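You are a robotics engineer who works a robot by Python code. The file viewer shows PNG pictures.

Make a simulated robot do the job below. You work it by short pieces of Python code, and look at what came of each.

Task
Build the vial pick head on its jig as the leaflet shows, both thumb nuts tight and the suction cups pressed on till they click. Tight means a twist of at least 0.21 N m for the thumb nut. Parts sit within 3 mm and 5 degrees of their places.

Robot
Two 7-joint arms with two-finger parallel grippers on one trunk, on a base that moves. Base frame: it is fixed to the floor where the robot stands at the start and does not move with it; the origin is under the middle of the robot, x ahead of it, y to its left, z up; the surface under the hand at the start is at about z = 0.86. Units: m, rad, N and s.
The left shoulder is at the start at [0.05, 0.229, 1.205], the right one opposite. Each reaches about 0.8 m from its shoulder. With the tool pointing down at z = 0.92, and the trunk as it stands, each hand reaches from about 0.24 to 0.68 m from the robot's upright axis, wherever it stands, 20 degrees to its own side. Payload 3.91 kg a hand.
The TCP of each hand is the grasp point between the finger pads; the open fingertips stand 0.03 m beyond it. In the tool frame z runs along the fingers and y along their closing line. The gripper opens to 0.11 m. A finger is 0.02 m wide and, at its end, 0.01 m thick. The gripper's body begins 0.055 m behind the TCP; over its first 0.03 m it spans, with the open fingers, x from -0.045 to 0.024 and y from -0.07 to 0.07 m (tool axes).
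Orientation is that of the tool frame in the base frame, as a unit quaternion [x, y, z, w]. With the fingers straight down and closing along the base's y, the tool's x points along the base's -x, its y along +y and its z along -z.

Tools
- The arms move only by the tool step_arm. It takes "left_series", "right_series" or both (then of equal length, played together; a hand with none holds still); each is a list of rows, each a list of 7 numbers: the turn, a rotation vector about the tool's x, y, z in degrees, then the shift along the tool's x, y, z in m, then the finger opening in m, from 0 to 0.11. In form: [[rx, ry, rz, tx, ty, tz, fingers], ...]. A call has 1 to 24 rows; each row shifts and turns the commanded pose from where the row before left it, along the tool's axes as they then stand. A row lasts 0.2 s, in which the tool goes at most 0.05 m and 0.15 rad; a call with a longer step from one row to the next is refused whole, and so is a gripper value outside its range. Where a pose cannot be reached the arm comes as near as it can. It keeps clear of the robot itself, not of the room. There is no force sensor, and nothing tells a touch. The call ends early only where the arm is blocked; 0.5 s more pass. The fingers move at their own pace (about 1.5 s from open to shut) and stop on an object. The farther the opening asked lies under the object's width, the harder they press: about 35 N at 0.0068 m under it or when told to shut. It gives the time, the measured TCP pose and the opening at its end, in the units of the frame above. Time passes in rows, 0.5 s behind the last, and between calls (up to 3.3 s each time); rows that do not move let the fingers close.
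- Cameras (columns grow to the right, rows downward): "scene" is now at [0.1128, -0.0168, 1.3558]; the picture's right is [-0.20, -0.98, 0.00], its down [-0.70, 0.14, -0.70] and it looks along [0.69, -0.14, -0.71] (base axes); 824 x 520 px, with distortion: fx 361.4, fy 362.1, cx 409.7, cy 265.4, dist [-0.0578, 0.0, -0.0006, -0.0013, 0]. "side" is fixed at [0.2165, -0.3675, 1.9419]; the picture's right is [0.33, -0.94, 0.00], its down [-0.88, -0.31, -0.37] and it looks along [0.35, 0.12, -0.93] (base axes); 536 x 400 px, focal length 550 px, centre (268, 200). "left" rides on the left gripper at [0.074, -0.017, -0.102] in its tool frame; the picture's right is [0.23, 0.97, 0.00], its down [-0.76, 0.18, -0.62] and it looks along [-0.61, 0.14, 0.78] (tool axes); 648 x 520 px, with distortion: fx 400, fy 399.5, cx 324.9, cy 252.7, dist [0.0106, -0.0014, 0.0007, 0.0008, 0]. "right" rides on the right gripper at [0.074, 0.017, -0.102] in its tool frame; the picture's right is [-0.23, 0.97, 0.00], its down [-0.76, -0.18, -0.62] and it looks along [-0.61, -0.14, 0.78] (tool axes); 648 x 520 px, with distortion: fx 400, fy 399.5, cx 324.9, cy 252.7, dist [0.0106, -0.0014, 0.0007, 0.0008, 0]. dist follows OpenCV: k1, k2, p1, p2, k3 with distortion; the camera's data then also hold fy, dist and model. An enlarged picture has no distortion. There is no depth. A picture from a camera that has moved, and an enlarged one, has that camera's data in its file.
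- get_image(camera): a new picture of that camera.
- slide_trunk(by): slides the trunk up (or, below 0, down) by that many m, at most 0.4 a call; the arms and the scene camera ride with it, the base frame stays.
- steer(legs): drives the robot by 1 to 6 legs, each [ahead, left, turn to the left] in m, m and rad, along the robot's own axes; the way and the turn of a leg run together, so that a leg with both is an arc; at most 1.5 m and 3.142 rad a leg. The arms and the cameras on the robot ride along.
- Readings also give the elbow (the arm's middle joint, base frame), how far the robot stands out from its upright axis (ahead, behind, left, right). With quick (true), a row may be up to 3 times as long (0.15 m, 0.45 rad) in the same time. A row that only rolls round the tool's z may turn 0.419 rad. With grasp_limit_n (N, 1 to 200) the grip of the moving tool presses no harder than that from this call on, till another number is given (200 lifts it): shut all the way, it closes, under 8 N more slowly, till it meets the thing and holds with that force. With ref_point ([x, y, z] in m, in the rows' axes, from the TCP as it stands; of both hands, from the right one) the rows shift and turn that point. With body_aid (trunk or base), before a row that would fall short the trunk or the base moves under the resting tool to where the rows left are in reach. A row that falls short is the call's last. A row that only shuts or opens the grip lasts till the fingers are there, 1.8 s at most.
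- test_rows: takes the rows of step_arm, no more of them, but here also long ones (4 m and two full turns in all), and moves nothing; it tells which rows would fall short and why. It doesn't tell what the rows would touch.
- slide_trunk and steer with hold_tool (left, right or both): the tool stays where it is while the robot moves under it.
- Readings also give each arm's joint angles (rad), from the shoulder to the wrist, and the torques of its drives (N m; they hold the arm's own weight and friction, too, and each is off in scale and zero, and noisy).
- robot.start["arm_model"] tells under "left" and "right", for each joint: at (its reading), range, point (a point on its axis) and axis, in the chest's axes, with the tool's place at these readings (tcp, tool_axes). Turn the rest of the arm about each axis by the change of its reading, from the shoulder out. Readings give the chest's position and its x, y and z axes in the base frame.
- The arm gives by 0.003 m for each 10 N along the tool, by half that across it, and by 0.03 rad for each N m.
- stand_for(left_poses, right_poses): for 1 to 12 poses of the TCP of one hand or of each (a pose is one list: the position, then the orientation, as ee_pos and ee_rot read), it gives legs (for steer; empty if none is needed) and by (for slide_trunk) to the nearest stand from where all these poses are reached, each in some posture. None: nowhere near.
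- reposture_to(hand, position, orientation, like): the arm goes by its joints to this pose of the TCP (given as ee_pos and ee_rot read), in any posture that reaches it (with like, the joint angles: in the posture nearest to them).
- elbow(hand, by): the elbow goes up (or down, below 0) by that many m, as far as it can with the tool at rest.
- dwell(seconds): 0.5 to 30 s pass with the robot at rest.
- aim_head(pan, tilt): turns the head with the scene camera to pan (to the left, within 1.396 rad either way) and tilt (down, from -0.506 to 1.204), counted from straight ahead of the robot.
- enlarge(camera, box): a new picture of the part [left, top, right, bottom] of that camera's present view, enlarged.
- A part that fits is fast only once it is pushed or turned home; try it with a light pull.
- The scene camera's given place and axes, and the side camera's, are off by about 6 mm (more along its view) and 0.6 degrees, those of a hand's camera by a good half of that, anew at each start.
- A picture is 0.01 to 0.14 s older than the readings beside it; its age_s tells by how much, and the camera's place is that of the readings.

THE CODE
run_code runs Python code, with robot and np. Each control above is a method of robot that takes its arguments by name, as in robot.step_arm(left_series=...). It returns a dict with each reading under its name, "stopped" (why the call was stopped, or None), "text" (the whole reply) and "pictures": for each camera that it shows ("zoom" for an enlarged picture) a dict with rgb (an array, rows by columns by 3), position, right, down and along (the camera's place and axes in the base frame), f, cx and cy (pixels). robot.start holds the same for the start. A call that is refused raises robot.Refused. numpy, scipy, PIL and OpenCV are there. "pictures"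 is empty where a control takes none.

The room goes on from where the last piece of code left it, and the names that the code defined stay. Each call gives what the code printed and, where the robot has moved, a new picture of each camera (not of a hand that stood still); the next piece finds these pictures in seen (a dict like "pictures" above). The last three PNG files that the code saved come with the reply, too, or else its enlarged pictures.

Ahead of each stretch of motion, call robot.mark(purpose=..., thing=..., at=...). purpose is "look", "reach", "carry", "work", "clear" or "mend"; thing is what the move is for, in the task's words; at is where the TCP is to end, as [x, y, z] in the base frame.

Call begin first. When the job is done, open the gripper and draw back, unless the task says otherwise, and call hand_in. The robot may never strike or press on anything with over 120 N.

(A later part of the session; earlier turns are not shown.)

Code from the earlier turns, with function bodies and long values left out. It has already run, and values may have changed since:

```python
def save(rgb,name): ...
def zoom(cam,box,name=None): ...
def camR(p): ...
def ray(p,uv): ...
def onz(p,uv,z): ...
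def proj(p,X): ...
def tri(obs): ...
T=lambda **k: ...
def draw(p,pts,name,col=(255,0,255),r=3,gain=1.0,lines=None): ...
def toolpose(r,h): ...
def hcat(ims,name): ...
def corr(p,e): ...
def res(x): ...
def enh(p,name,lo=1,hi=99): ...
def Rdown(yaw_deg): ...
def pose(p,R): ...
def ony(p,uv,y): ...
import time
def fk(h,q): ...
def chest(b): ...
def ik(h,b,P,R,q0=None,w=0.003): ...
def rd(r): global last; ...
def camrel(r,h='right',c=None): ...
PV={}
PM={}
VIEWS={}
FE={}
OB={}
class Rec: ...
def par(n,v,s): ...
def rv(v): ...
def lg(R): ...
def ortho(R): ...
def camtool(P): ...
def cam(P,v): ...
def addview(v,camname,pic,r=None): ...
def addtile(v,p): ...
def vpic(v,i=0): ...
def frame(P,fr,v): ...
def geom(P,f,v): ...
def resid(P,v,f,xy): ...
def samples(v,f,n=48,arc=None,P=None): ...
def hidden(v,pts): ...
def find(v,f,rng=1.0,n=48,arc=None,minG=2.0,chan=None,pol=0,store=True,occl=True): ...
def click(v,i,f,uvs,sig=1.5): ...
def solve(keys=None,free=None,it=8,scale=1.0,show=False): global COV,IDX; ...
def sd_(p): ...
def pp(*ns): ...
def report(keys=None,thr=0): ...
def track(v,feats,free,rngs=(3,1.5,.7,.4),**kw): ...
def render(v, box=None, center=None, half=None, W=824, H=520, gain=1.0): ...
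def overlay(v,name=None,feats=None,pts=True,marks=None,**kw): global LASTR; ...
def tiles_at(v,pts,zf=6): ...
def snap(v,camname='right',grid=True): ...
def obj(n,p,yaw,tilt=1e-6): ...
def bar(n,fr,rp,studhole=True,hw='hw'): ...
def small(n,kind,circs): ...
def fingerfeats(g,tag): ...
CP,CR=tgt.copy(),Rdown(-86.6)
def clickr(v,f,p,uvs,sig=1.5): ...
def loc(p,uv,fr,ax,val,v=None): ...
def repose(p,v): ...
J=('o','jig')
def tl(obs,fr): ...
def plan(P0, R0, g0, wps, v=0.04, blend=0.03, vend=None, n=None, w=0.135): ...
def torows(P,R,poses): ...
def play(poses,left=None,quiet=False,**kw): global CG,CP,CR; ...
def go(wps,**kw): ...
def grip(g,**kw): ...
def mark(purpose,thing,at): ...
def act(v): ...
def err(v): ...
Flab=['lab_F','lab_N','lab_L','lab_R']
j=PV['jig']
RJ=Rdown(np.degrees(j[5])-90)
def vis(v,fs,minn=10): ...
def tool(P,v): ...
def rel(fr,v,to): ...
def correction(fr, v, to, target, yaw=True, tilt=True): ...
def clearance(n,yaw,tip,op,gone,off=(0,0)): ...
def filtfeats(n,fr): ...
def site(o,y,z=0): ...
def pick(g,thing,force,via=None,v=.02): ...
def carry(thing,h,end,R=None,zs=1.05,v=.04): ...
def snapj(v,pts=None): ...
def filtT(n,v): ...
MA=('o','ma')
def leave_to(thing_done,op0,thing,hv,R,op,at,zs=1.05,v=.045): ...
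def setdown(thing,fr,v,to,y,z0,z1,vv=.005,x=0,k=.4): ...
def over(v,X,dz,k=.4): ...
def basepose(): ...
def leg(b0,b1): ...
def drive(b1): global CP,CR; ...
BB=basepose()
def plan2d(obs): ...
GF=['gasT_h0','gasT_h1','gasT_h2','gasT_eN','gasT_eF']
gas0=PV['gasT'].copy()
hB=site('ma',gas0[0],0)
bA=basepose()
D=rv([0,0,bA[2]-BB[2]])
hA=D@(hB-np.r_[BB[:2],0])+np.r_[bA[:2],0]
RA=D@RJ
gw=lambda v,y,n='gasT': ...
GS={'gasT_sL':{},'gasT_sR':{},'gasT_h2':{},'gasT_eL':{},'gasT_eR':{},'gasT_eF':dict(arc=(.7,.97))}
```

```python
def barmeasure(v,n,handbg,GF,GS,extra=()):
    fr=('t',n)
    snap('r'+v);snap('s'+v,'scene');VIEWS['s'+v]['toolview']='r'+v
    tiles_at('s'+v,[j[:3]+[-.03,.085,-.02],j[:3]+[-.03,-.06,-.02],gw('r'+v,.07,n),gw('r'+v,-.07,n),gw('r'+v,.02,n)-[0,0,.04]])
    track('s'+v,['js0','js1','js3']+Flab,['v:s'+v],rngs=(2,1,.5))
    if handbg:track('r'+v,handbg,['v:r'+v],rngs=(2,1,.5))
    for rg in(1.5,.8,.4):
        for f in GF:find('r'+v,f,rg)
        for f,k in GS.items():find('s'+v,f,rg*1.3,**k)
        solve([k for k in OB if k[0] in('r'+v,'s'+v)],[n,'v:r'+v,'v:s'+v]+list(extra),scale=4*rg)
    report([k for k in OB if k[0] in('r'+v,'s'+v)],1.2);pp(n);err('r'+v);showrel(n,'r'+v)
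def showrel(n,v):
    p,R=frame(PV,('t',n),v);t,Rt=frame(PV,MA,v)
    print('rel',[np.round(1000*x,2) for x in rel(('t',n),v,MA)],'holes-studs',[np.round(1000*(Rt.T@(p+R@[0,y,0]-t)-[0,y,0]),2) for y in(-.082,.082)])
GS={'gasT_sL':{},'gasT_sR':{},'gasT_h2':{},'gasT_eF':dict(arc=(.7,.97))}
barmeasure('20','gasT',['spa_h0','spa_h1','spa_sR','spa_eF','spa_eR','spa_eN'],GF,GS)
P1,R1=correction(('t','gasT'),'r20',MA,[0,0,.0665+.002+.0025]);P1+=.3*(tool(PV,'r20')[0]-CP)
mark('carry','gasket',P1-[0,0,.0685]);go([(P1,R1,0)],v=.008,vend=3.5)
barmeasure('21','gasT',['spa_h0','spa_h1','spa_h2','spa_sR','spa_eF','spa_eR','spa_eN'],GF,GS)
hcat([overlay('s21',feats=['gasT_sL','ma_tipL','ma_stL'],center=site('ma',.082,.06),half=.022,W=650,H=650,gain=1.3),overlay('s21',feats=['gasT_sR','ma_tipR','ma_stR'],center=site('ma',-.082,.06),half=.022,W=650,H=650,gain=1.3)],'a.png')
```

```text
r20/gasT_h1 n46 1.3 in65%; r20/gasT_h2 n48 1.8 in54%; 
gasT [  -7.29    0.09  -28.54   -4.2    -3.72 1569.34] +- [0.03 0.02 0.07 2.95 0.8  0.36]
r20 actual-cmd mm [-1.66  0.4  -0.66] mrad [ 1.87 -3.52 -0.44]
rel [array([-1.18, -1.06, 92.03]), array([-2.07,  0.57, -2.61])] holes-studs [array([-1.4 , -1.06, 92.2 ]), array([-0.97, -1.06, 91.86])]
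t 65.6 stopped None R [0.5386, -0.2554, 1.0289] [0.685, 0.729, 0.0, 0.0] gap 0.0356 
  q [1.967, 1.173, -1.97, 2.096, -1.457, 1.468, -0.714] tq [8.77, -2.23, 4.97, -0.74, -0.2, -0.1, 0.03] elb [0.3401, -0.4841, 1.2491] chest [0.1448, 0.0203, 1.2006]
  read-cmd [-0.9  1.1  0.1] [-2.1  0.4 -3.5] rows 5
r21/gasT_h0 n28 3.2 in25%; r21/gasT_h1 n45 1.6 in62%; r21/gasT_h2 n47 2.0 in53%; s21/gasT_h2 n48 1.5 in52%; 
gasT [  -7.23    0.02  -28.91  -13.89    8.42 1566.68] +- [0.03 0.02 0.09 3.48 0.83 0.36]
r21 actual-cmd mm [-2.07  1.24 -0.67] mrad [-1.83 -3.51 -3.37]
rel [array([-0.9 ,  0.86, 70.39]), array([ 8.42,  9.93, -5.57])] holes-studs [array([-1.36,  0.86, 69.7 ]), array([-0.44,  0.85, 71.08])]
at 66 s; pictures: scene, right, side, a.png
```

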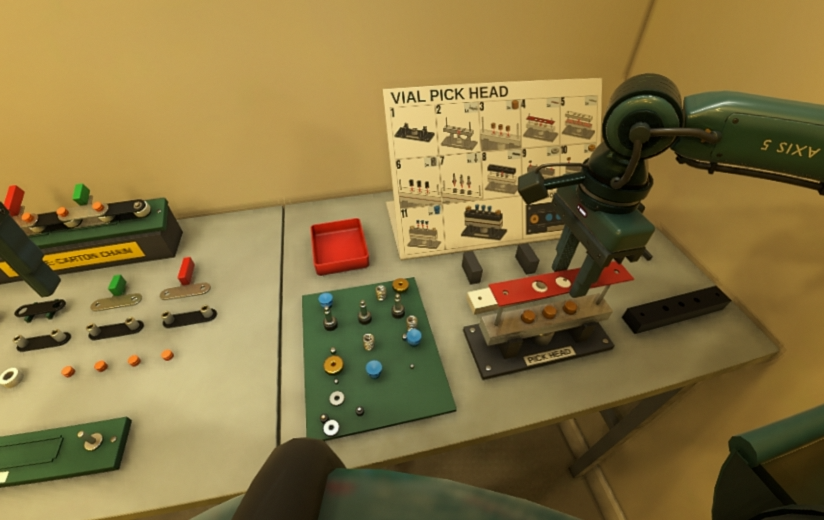

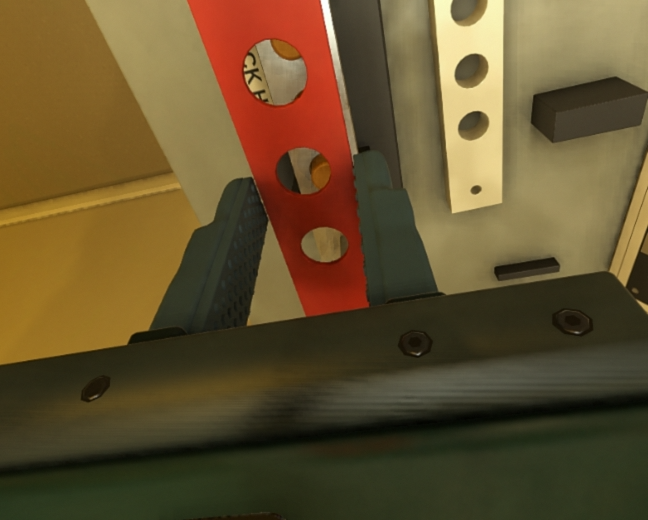

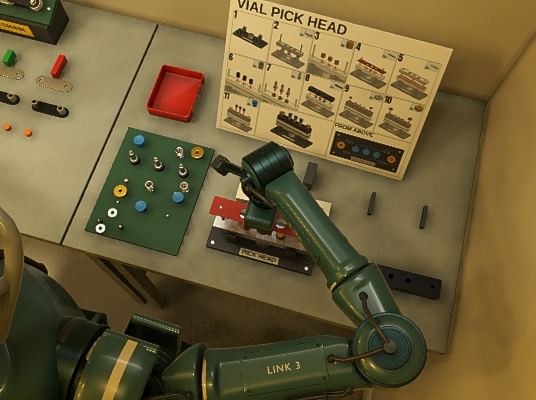

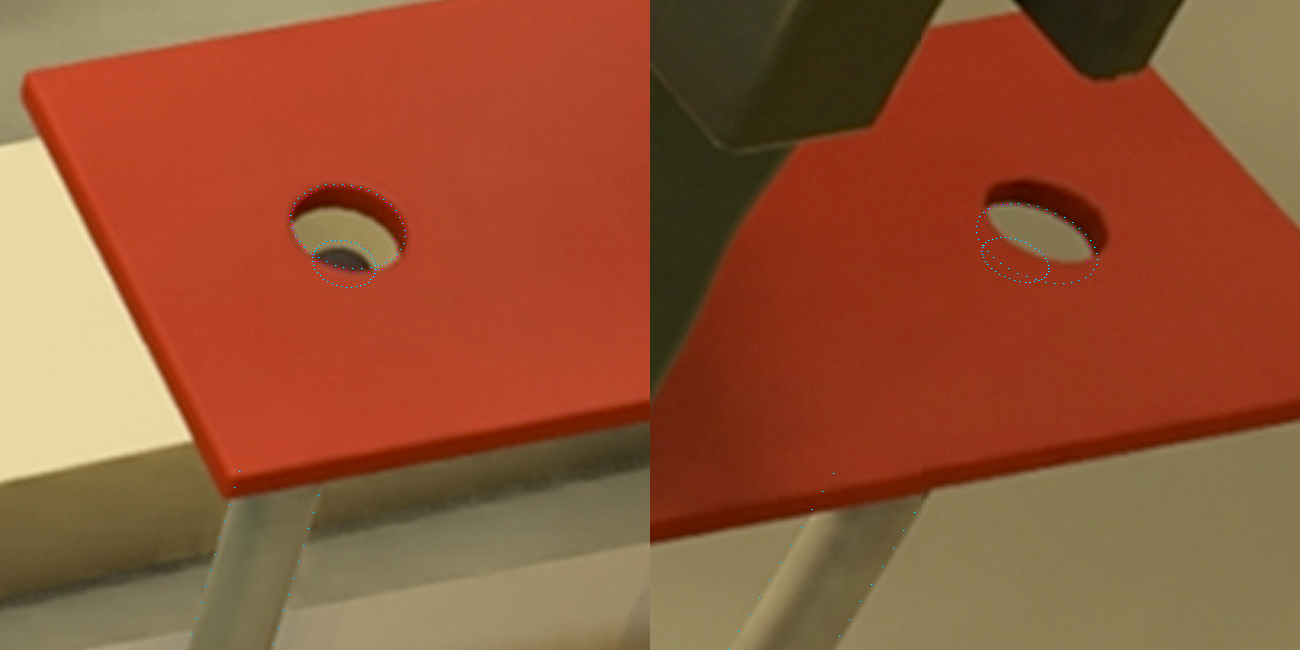

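```python
PV['gasT'][:]=[-.00729,.00009,-.02854,-.0042,-.0037,1.5693]
for v in('19','20','21'):
    for k in list(OB):
        if k[0] in('r'+v,'s'+v) and k[1].startswith('gasT'):OB.pop(k)
PV['v:r21'][:]=0;track('r21',['spa_h0','spa_h1','spa_h2','spa_sR','spa_eF','spa_eR','spa_eN'],['v:r21'],rngs=(2,1,.5));err('r21');showrel('gasT','r21')
GFn={'gasT_h0':dict(arc=(-85,85)),'gasT_h1':dict(arc=(-85,85)),'gasT_h2':dict(arc=(-85,85)),'gasT_eN':{}}
GSn={'gasT_sL':dict(arc=(-60,60)),'gasT_sR':dict(arc=(-55,55)),'gasT_h2':dict(arc=(-75,75)),'gasT_eF':dict(arc=(.7,.97)),'gasT_eR':dict(arc=(.1,.7))}
for rg in(1.2,.7,.4):
    for v in('19','20','21'):
        for f,k in GFn.items():find('r'+v,f,rg,n=72,**k)
        for f,k in GSn.items():find('s'+v,f,rg*1.2,n=72,**k)
    for f in('ma_stL','ma_stR'):find('s21',f,.6);find('s20',f,.6)
    ks=[k for k in OB if k[0][1:] in('19','20','21')]
    solve(ks,['gasT','r_gas','hwg']+['v:'+a+v for a in'rs' for v in('19','20','21')],scale=4*rg)
report(ks,1);pp('gasT','r_gas');showrel('gasT','r20');showrel('gasT','r21');err('r21')
hcat([overlay('s21',feats=['gasT_sL','ma_tipL','ma_stL'],center=site('ma',.082,.06),half=.022,W=650,H=650,gain=1.3),overlay('s21',feats=['gasT_sR','ma_tipR','ma_stR'],center=site('ma',-.082,.06),half=.022,W=650,H=650,gain=1.3)],'a.png')
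```

```text
r21 actual-cmd mm [-1.79  1.28 -0.24] mrad [-1.42 -1.25 -3.56]
rel [array([-0.6 ,  0.95, 71.19]), array([-3.13,  2.47, -3.15])] holes-studs [array([-0.86,  0.95, 71.45]), array([-0.34,  0.95, 70.94])]
s19/js1 n48 1.2 in100%; 
gasT [  -7.26    0.02  -28.79    0.04   -5.13 1570.16] +- [0.02 0.01 0.05 1.79 0.52 0.23]
r_gas [9.74 3.63] +- [0.01 0.04]
rel [array([-1.18, -1.1 , 91.84]), array([-3.06, -3.36, -2.31])] holes-studs [array([-1.37, -1.1 , 92.09]), array([-0.99, -1.1 , 91.58])]
rel [array([-0.76,  0.83, 70.98]), array([-3.8 , -2.3 , -2.16])] holes-studs [array([-0.93,  0.83, 71.29]), array([-0.58,  0.82, 70.67])]
r21 actual-cmd mm [-1.88  1.16 -0.22] mrad [-0.63 -1.73 -3.43]
at 66 s; pictures: a.png
```

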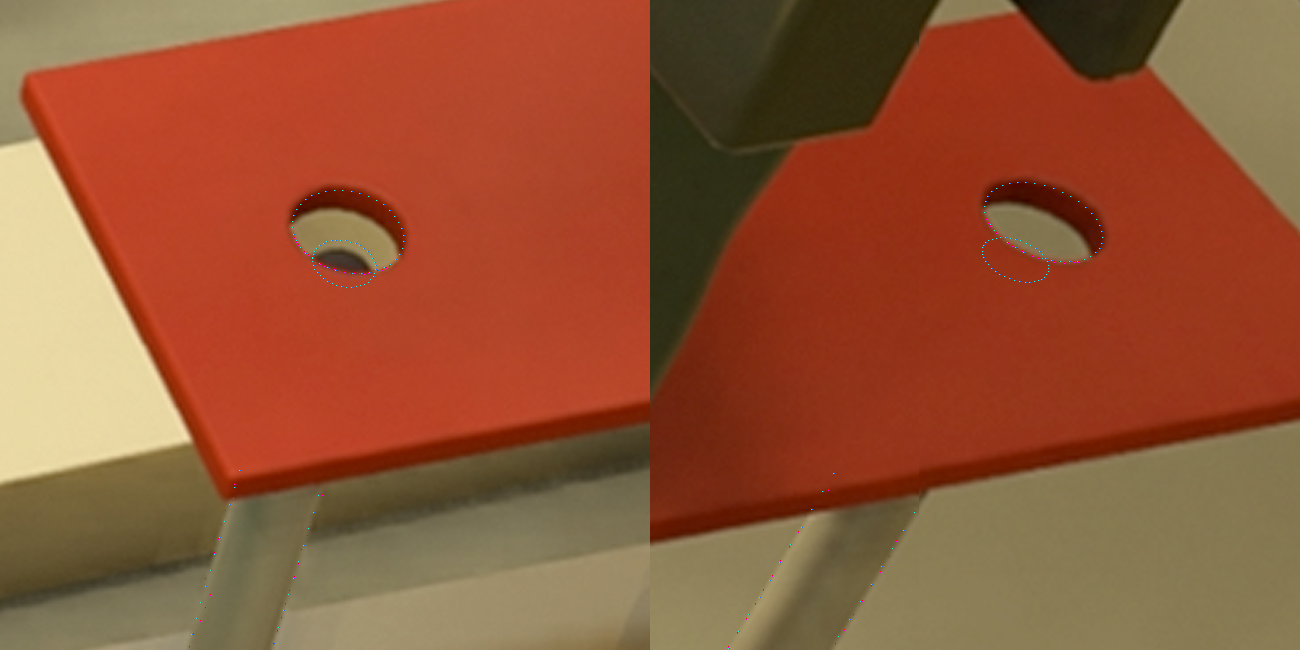

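```python
CP=CP+np.array([-.0017,.0009,0]);CR=rv([0,0,-.002])@CR
P1,R1=correction(('t','gasT'),'r21',MA,[0,0,.0700],tilt=False)
mark('carry','gasket',P1-[0,0,.068]);go([(P1,R1,0),(P1-[0,0,.012],R1,0)],v=.004,blend=.0003)
def barmeasure(v,n,handbg,GF,GS,extra=(),rg0=1.2):
    snap('r'+v);snap('s'+v,'scene');VIEWS['s'+v]['toolview']='r'+v
    tiles_at('s'+v,[j[:3]+[-.03,.085,-.02],j[:3]+[-.03,-.06,-.02],gw('r'+v,.07,n),gw('r'+v,-.07,n),gw('r'+v,.02,n)-[0,0,.04]])
    track('s'+v,['js0','js1','js3']+Flab,['v:s'+v],rngs=(2,1,.5))
    if handbg:track('r'+v,handbg,['v:r'+v],rngs=(2,1,.5))
    for rg in(rg0,.7,.4):
        for f,k in GF.items():find('r'+v,f,rg,n=72,**k)
        for f,k in GS.items():find('s'+v,f,rg*1.2,n=72,**k)
        solve([k for k in OB if k[0] in('r'+v,'s'+v)],[n,'v:r'+v,'v:s'+v]+list(extra),scale=4*rg)
    report([k for k in OB if k[0] in('r'+v,'s'+v)],1.2);pp(n);err('r'+v);showrel(n,'r'+v)
SPB=['spa_h0','spa_h1','spa_h2','spa_sR','spa_eF','spa_eR','spa_eN']
barmeasure('22','gasT',SPB,GFn,{k:v for k,v in GSn.items() if k[-2:] not in('sL','sR')})
hcat([overlay('s22',feats=['gasT_sL','ma_tipL'],center=site('ma',.082,.06),half=.022,W=650,H=650,gain=1.3),overlay('s22',feats=['gasT_sR','ma_tipR'],center=site('ma',-.082,.06),half=.022,W=650,H=650,gain=1.3)],'a.png')
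```

```text
t 67.1 stopped None R [0.5384, -0.2552, 1.0138] [0.685, 0.729, 0.001, -0.001] gap 0.0356 
  q [1.936, 1.171, -1.983, 2.091, -1.485, 1.438, -0.714] tq [8.84, -2.62, 4.85, -1.12, -0.18, -0.05, 0.01] elb [0.3435, -0.4833, 1.2421] chest [0.1448, 0.0203, 1.2006]
  read-cmd [-0.3  1.2 -2. ] [ 0.7  0.5 -3.6] rows 6

gasT [  -7.25    0.02  -28.79   -1.51   -4.87 1570.03] +- [0.03 0.02 0.07 2.76 0.84 0.41]
r22 actual-cmd mm [ 0.34  0.32 -1.1 ] mrad [-0.07 -2.   -3.88]
rel [array([ 0.55,  0.03, 57.12]), array([-3.  , -1.05, -2.58])] holes-studs [array([ 0.34,  0.03, 57.36]), array([ 0.77,  0.03, 56.87])]
at 67 s; pictures: scene, right, side, a.png
```

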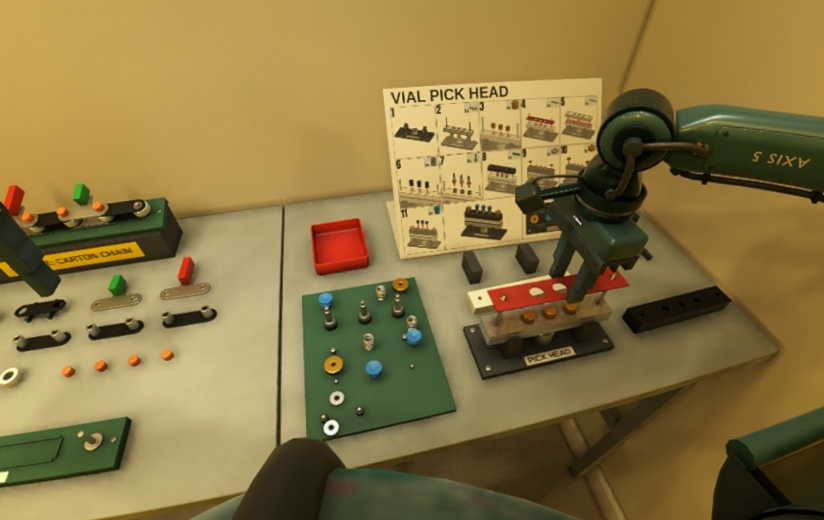

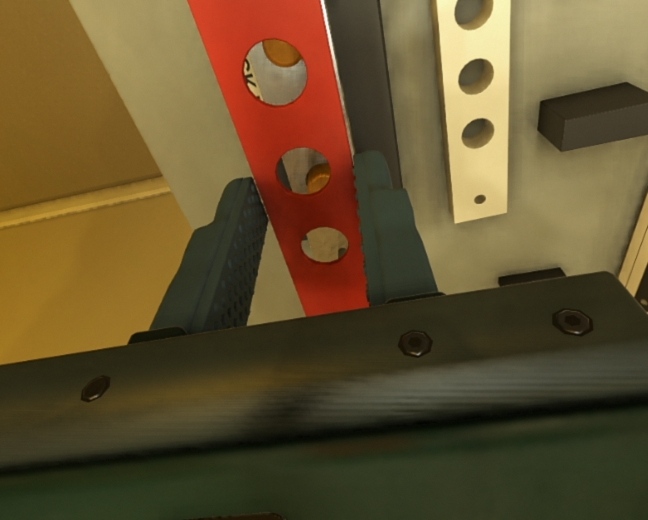

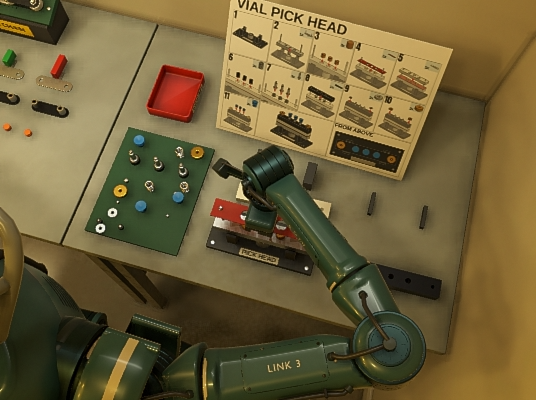

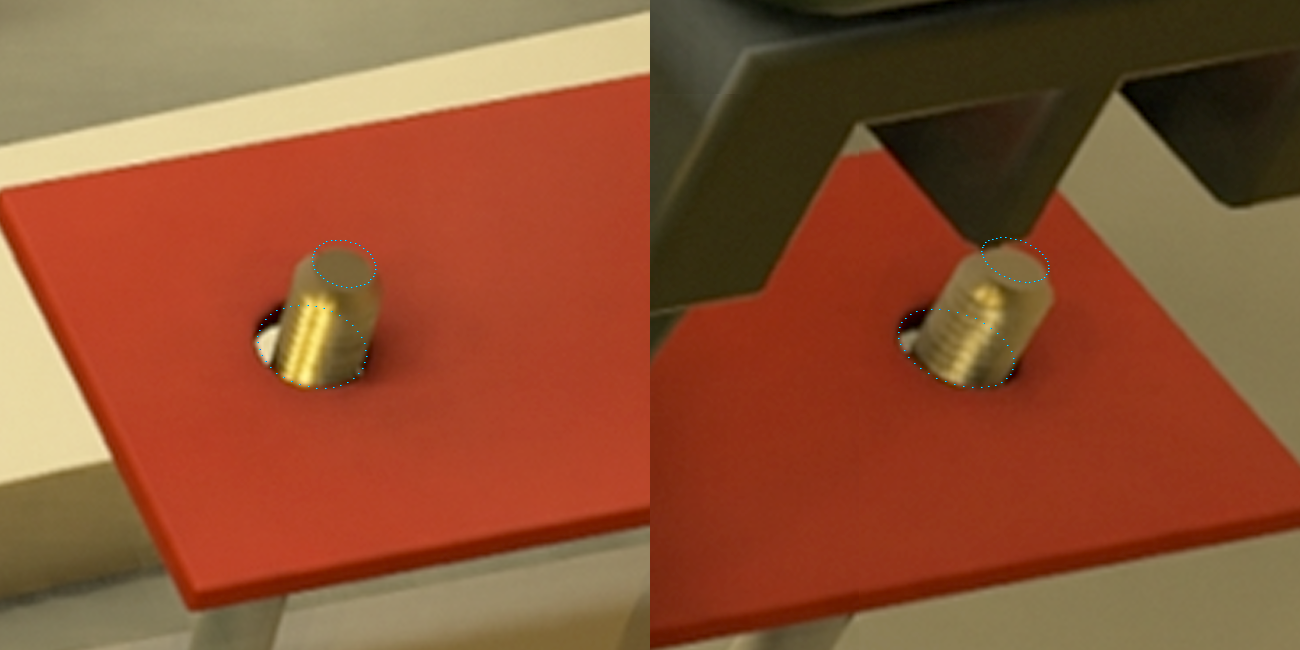

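```python
par('tipg',[.002,.066],1e-6)
P1,R1=correction(('t','gasT'),'r22',MA,[.0001,0,.052],tilt=False)
mark('carry','gasket',P1-[0,0,.050]);go([(P1,R1,0),(P1-[0,0,.0502],R1,0)],v=.007,blend=.001,vend=4)
barmeasure('23','gasT',SPB,{'gasT_eN':{},'gasT_h2':dict(arc=(-85,85))},{'gasT_eF':dict(arc=(.7,.97)),'gasT_eL':dict(arc=(.1,.9))})
overlay('s23','a.png',feats=[],center=site('ma',.0,.02),half=.12,W=1300,H=800,gain=1.3)
```

```text
t 69.5 stopped None R [0.5402, -0.2557, 0.9598] [0.681, 0.732, 0.001, 0.0] gap 0.0356 
  q [1.81, 1.157, -2.026, 2.079, -1.602, 1.316, -0.705] tq [7.99, -1.26, 4.41, -0.22, -0.2, -0.18, 0.05] elb [0.3482, -0.4782, 1.2253] chest [0.1446, 0.0204, 1.2006]
  read-cmd [ 2.   0.8 -0.7] [-0.6 -0.9  3.7] rows 11

gasT [  -7.52    0.05  -28.47   -0.57   -2.85 1569.77] +- [0.03 0.06 0.22 5.57 3.39 1.14]
r23 actual-cmd mm [ 0.37  0.4  -0.59] mrad [-1.68 -2.55  1.63]
rel [array([0.13, 0.31, 2.61]), array([-2.63, -2.44,  5.25])] holes-studs [array([0.56, 0.31, 2.83]), array([-0.3,  0.3,  2.4])]
at 70 s; pictures: scene, right, side, a.png
```

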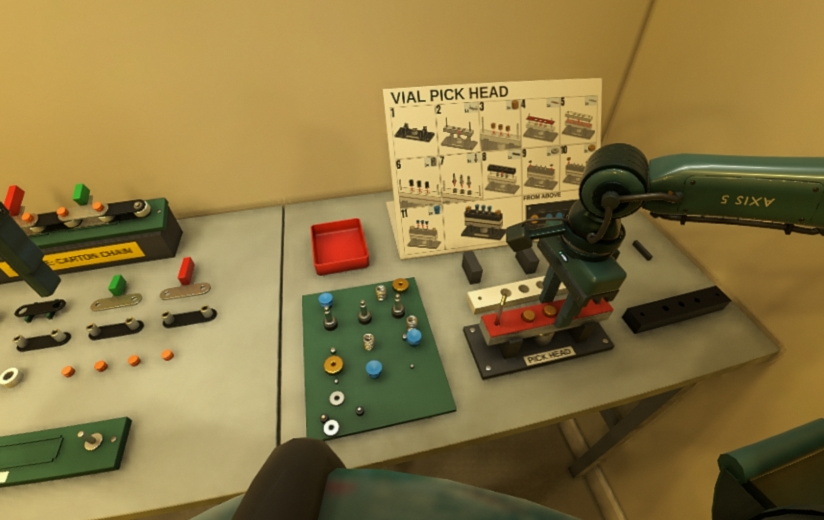

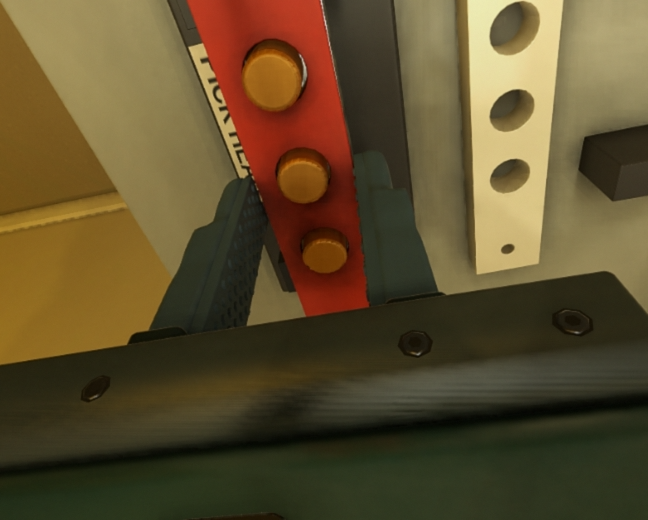

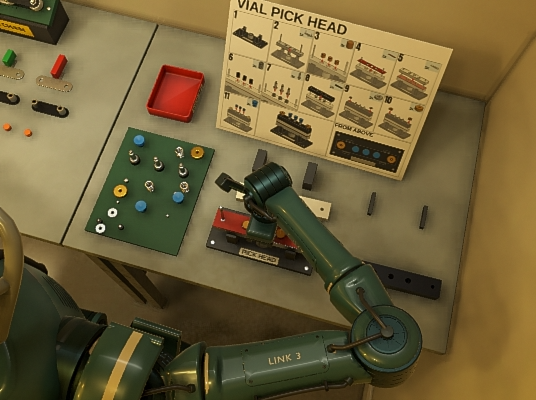

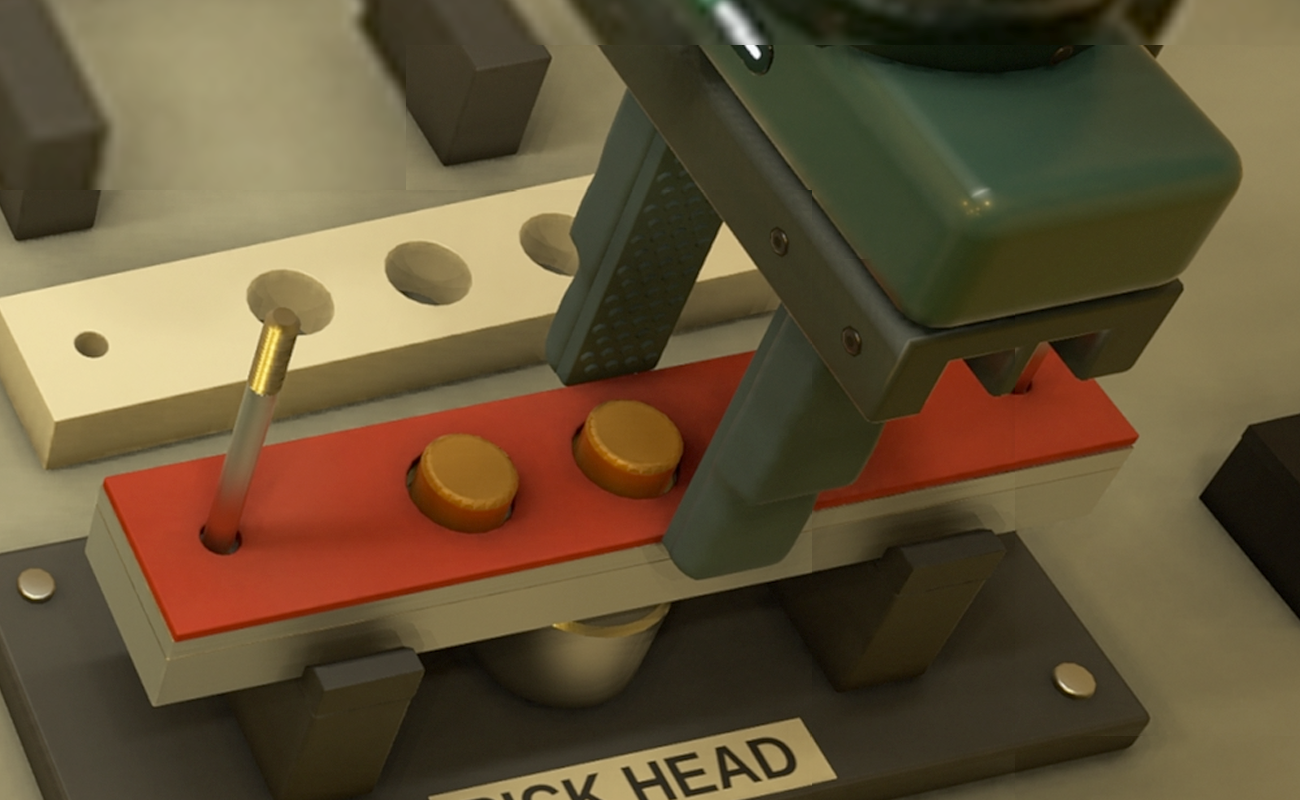

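```python
s_=PV['spa'];Rs_=Rdown(np.degrees(s_[5])-90);g=np.r_[s_[:2],s_[2]-.012+.03]
CP=CP+np.array([.0003,.0003,0]);CR=rv([0,0,-.001])@CR
mark('clear','gasket',CP+[0,0,.04]);grip(.05,quiet=True)
mark('reach','spacer',g)
go([(np.r_[CP[:2],1.0],CR,.05),(np.r_[g[:2],1.0],Rs_,.05),(g,Rs_,.05)],blend=[.02,.03],v=.035,vend=3.5)
snap('r24');track('r24',['spa_h0','spa_h1','spa_h2','spa_eN','spa_eF'],['v:r24'],rngs=(2,1,.5));err('r24')
p,R=tool(PV,'r24');mt=R.T@(PV['spa'][:3]-p);print('spacer in tool',np.round(1000*mt,2))
par('rest',[.135,.185,.045,.065,-.0054,-.0394,.0004],[.002]*7);par('plate',[.045,-.028,.11],.001);par('tedge',[-.122,-.0394],[.004,.0005])
for s,n in((1,'L'),(-1,'R')):
    ys=lambda P,s=s:sorted([P['rest'][6]+s*P['rest'][2],P['rest'][6]+s*P['rest'][3]])
    FE['rest%s_far'%n]=('line',J,lambda P,ys=ys:((P['rest'][1],ys(P)[0]+.002,P['rest'][4]),(P['rest'][1],ys(P)[1]-.002,P['rest'][4])))
    FE['rest%s_right'%n]=('line',J,lambda P,ys=ys:((P['rest'][0]+.002,ys(P)[0],P['rest'][4]),(P['rest'][1]-.002,ys(P)[0],P['rest'][4])))
    FE['rest%s_vn'%n]=('line',J,lambda P,ys=ys:((P['rest'][0],ys(P)[0],P['rest'][4]-.002),(P['rest'][0],ys(P)[0],P['rest'][5]+.004)))
    FE['rest%s_bl'%n]=('line',J,lambda P,ys=ys:((P['rest'][0]+.002,ys(P)[1],P['rest'][5]),(P['rest'][1]-.002,ys(P)[1],P['rest'][5])))
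FE['plate_far']=('line',J,lambda P:((P['plate'][0],-.1,P['plate'][1]),(P['plate'][0],.1,P['plate'][1])))
FE['plate_R']=('line',J,lambda P:((.025,-P['plate'][2],P['plate'][1]),(.043,-P['plate'][2],P['plate'][1])))
FE['tedge']=('line',J,lambda P:((P['tedge'][0],-.12,P['tedge'][1]),(P['tedge'][0],.12,P['tedge'][1])))
BG=[f for f in FE if f.startswith('rest')]+['plate_far','plate_R','tedge']
hcat([overlay('r20',feats=BG,box=0,gain=1.3),overlay('r13',feats=BG,box=0,gain=1.3)],'a.png')
overlay('r15','b.png',feats=BG,box=0,gain=1.3)
```

```text
t 72.4 stopped None R [0.6308, -0.2585, 0.8947] [0.672, 0.741, 0.0, -0.001] gap 0.0504 
  q [1.642, 0.902, -2.039, 1.634, -1.548, 1.155, -0.918] tq [12.82, -0.27, 4.91, -0.52, -0.24, -0.04, 0.03] elb [0.4154, -0.4323, 1.2063] chest [0.1439, 0.0203, 1.1982]
  read-cmd [ 0.5  1.1 -1. ] [ 1.3  1.5 -0.6] rows 9
r24 actual-cmd mm [ 0.21  0.38 -2.37] mrad [-2.18  0.88  0.02]
spacer in tool [-0.32 -0.23 15.63]
at 72 s; pictures: scene, right, side, a.png, b.png
```

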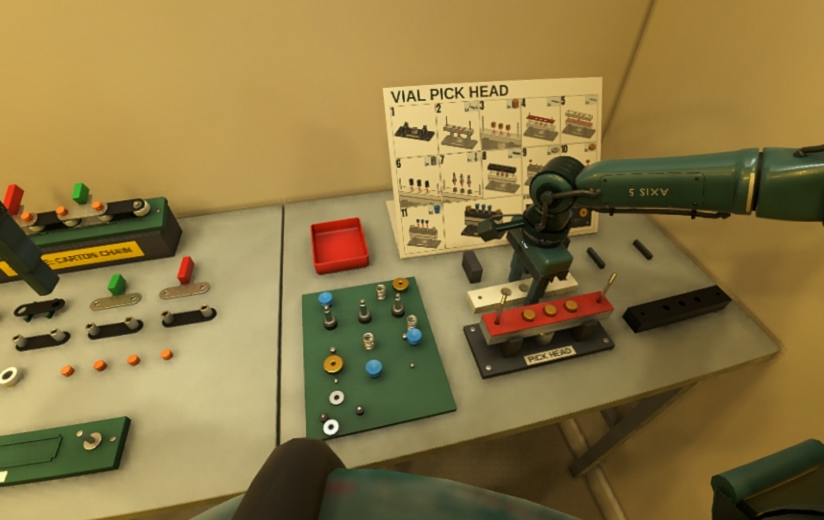

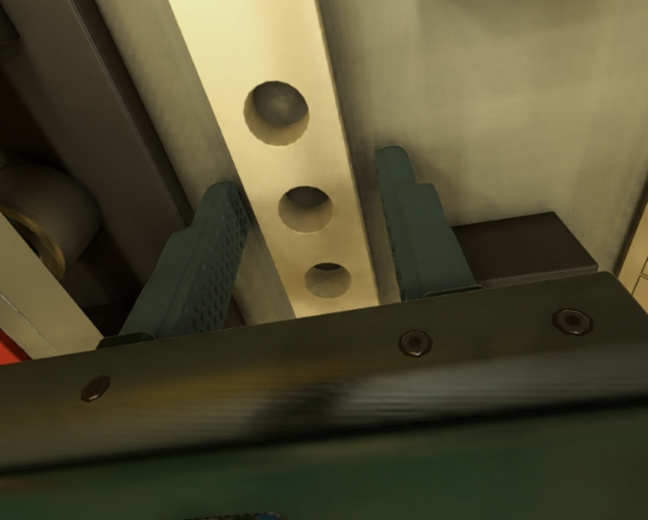

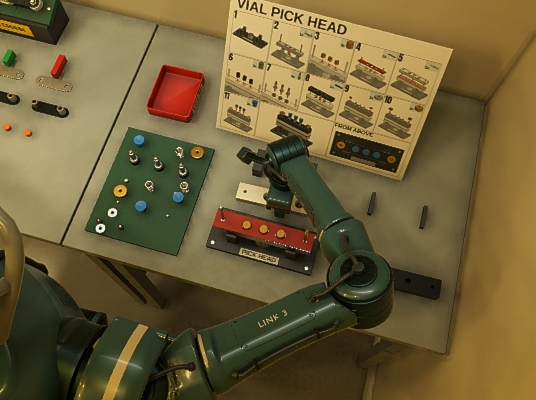

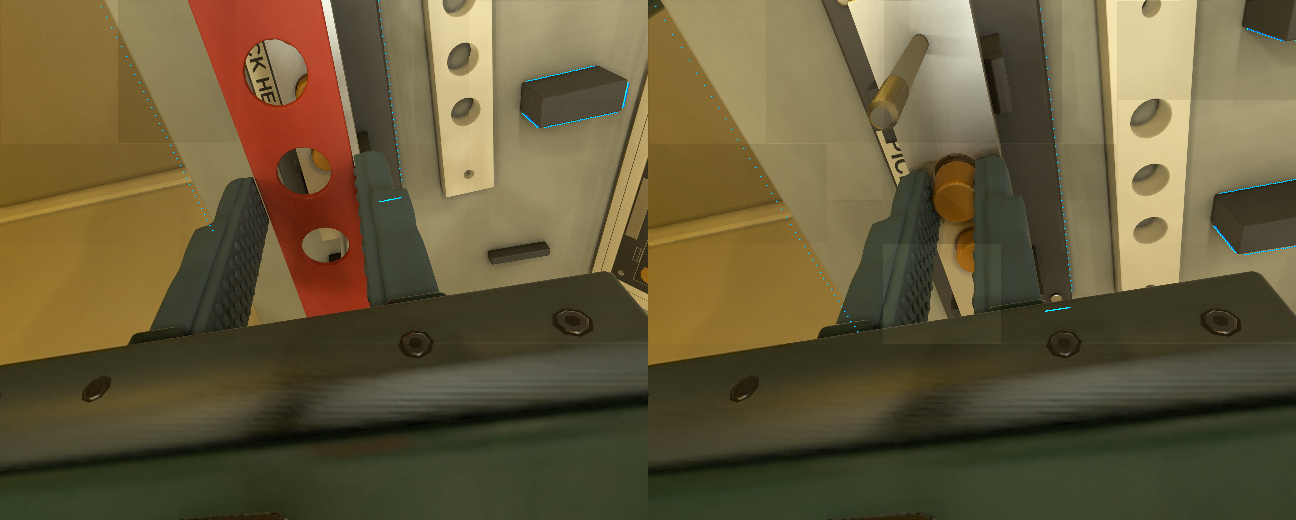

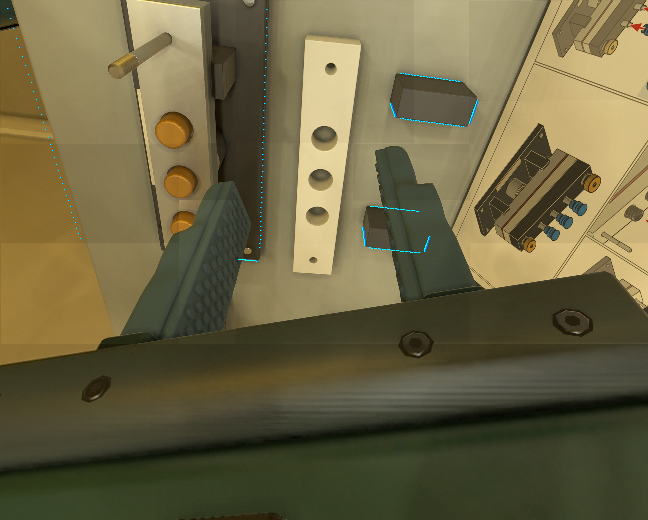

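```python
PV['tedge'][0]=PM['tedge'][0]=-.119;PV['plate'][0]=PM['plate'][0]=.046
vs=['r4','r5','r7','r8','r10','r11','r13','r14','r15','r20','r21','r22','r23']
for rg in(2,1,.5):
    for v in vs:
        for f in BG:find(v,f,rg*(1.5 if f=='tedge' else 1),n=24)
    solve([k for k in OB if k[1] in BG],['rest','plate','tedge'],scale=5*rg)
report([k for k in OB if k[1] in BG],1.2);pp('rest','plate','tedge')
t=time.time();solve(it=4);print(time.time()-t);pp('mount','ma','jig','rest','plate','tedge')
p,R=tool(PV,'r24');mt=R.T@(PV['spa'][:3]-p);print(mt)
grip(0,grasp_limit_n=30)
h=site('ma',0,.066+.003+.017+mt[2])
mark('carry','spacer',site('ma',0,.019+mt[2]))
go([(CP+[0,0,.03],CR,0),(np.r_[CP[:2],h[2]+.018],CR,0),(h+[0,0,.018],RJ,0),(h,RJ,0)],blend=[.01,.03,.018],v=.035,vend=3.5)
par('spaT',[0,0,-mt[2],0,0,np.pi/2],[.002,.001,.002,.02,.02,.02]);bar('spaT',('t','spaT'),'r_spa')
SFn={'spaT_h0':{},'spaT_h1':{},'spaT_h2':{},'spaT_eN':{}};SSn={'spaT_sL':{},'spaT_h2':{},'spaT_eF':dict(arc=(.7,.97)),'spaT_eN':dict(arc=(.62,.97))}
barmeasure('25','spaT',BG,SFn,SSn)
overlay('s25','a.png',feats=list(SSn)+['spaT_sR','ma_stL','ma_stR'],center=site('ma',.0,.07),half=.13,W=1400,H=800,gain=1.2);overlay('r25','b.png',box=0)
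```

```text
r4/tedge n15 1.4 in100%; r14/tedge n18 1.3 in88%; r23/tedge n15 2.9 in6%; 
rest [135.48 184.86  45.26  64.75  -6.15 -39.53   0.23] +- [0.03 0.04 0.03 0.03 0.06 0.08 0.03]
plate [ 44.88 -29.48 109.85] +- [0.02 0.14 0.12]
tedge [-119.43  -41.53] +- [0.09 0.14]
19.603683948516846
mount [ 6.1   0.79  2.02  3.03 -1.36 -4.74] +- [0.1  0.28 0.38 0.37 0.53 0.52]
ma [ 538.23 -248.87  928.66    0.      0.     64.02] +- [0.11 0.17 0.45 0.   0.   0.64]
jig [ 537.93 -249.39  899.96    0.      0.     63.22] +- [0.11 0.17 0.45 0.   0.   0.6 ]
rest [135.45 184.81  45.23  64.78  -6.15 -39.39   0.24] +- [0.05 0.07 0.03 0.04 0.13 0.15 0.04]
plate [ 44.88 -29.5  109.94] +- [0.03 0.19 0.14]
tedge [-118.89  -40.56] +- [0.21 0.32]
[-0.0006 -0.0004  0.0161]
t 73.4 stopped None R [0.6307, -0.2585, 0.8949] [0.672, 0.741, 0.0, -0.001] gap 0.0358 
  q [1.642, 0.902, -2.039, 1.635, -1.548, 1.155, -0.918] tq [12.8, -0.1, 5.13, -0.87, -0.14, 0.01, -0.06] elb [0.4154, -0.4323, 1.2063] chest [0.1439, 0.0202, 1.1982]
  read-cmd [ 0.4  1.1 -0.8] [ 1.3  1.5 -0.6] rows 1
t 75.8 stopped None R [0.5376, -0.2496, 1.0308] [0.685, 0.729, 0.001, 0.0] gap 0.0358 
  q [1.962, 1.157, -1.955, 2.096, -1.449, 1.47, -0.698] tq [9.37, -2.84, 5.03, -1.27, -0.17, -0.06, -0.07] elb [0.3452, -0.4798, 1.2457] chest [0.1433, 0.0198, 1.1991]
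  read-cmd [-0.6 -0.7  0.1] [ 1.5 -1.4 -0.6] rows 10
r25/spaT_h1 n72 1.4 in75%; 
spaT [   1.     -0.04  -17.01    4.73   -4.77 1571.97] +- [0.04 0.02 0.07 2.29 1.15 0.48]
r25 actual-cmd mm [-0.05  0.27 -0.77] mrad [ 4.47 -2.44  2.19]
rel [array([-0.02, -0.65, 84.29]), array([-0.47, -7.44,  2.19])] holes-studs [array([ 0.16, -0.65, 84.33]), array([-0.2 , -0.65, 84.25])]
at 76 s; pictures: scene, right, side, a.png, b.png
```

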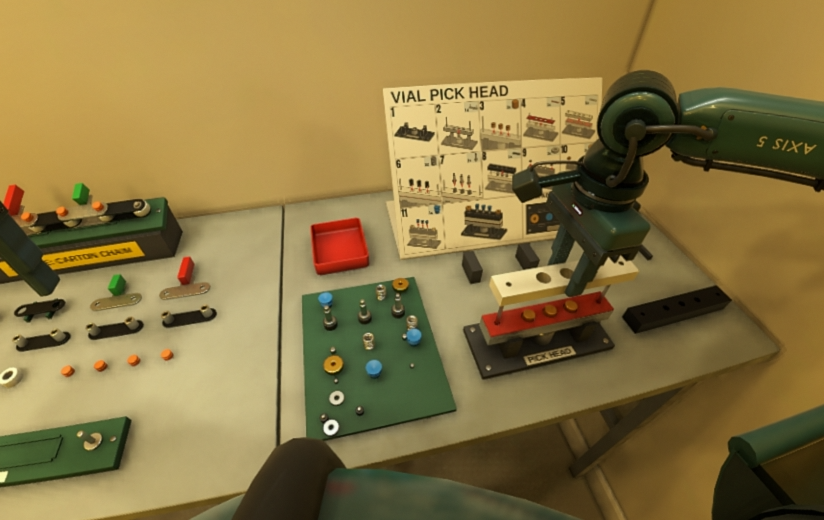

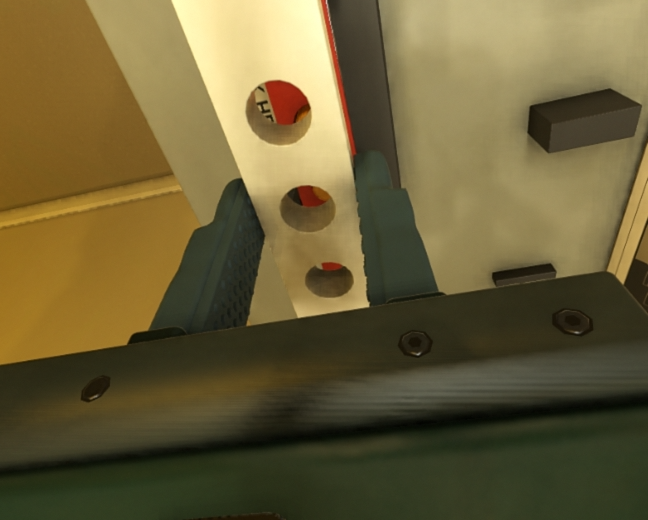

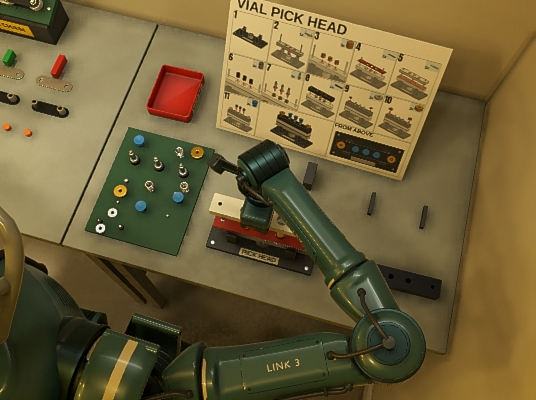

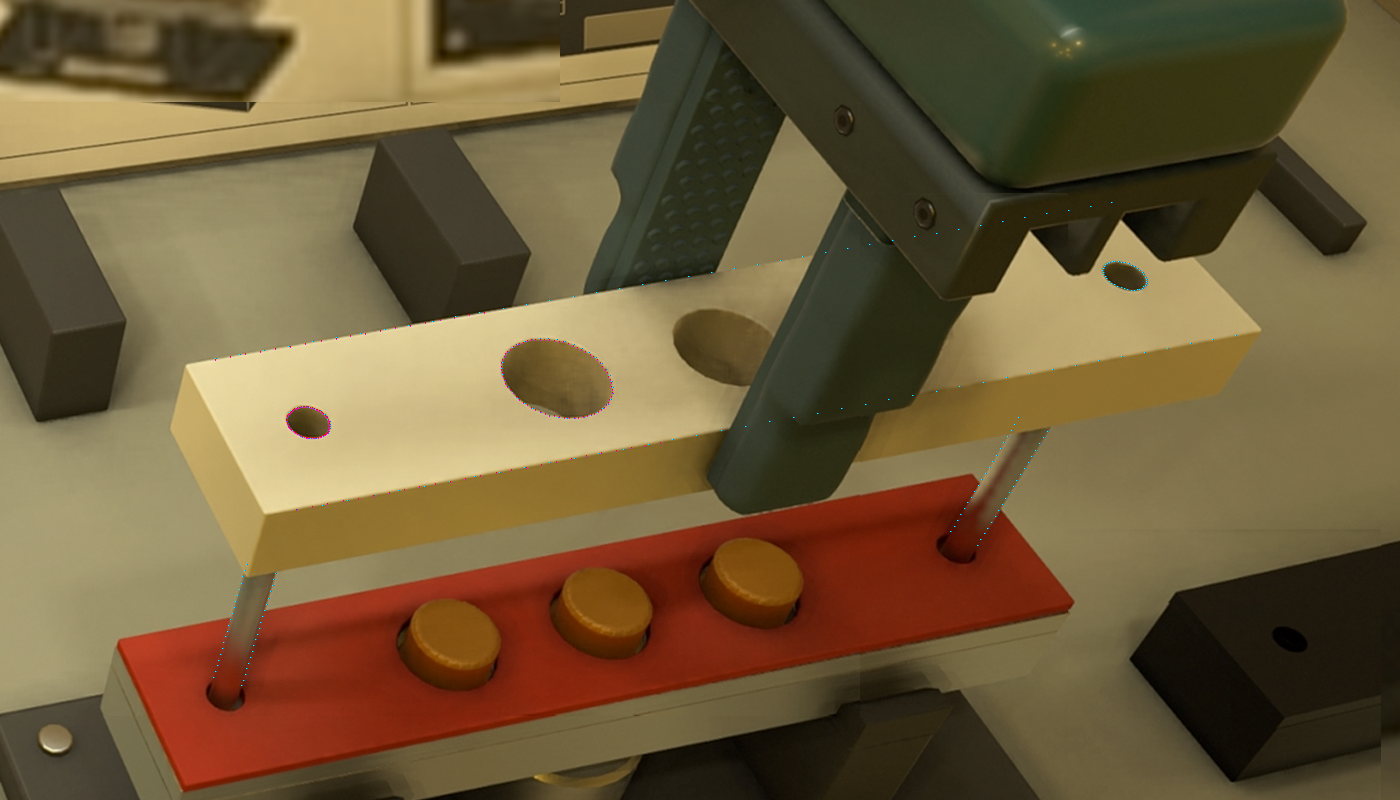

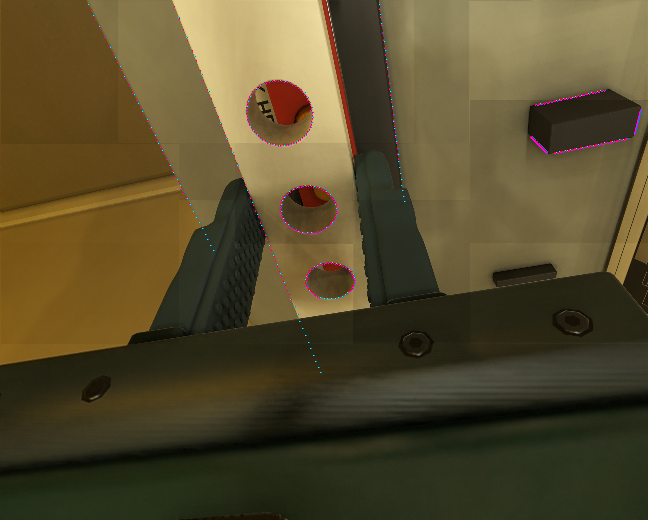

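```python
P1,R1=correction(('t','spaT'),'r25',MA,[0,0,.0838],tilt=False,yaw=False)
mark('carry','spacer',P1-[0,0,.065])
ps=plan(CP,CR,0,[(P1,R1,0),(P1-[0,0,.007],R1,0)],v=.003,blend=.0002,vend=.5)
ps+=plan(ps[-1][0],R1,0,[(P1-[0,0,.0652],R1,0)],v=.008,vend=4)
play(ps)
barmeasure('26','spaT',BG,{'spaT_h0':dict(arc=(-80,80)),'spaT_h1':{},'spaT_h2':{},'spaT_eN':{}},{k:v for k,v in SSn.items() if k!='spaT_sL'})
overlay('s26','a.png',feats=[],center=site('ma',.0,.02),half=.12,W=1300,H=800,gain=1.2)
```

```text
t 78.7 stopped None R [0.5388, -0.2484, 0.9667] [0.685, 0.729, 0.0, 0.0] gap 0.0358 
  q [1.827, 1.136, -2.03, 2.082, -1.587, 1.319, -0.679] tq [7.5, -2.34, 3.99, -0.66, -0.23, -0.39, -0.08] elb [0.3556, -0.4715, 1.2344] chest [0.1436, 0.0214, 1.2015]
  read-cmd [ 0.6 -0.2  1.7] [ 0.   0.  -0.6] rows 14
r26/spaT_h1 n72 1.3 in72%; 
spaT [   1.     -0.02  -16.96    5.38   -6.03 1572.53] +- [0.04 0.02 0.06 2.52 1.13 0.48]
r26 actual-cmd mm [ 0.81 -0.22  1.38] mrad [ 2.8  -0.49  2.25]
rel [array([ 0.81, -0.57, 20.8 ]), array([-3.28, -6.05,  2.82])] holes-studs [array([ 1.04, -0.57, 21.07]), array([ 0.58, -0.57, 20.53])]
at 79 s; pictures: scene, right, side, a.png
```

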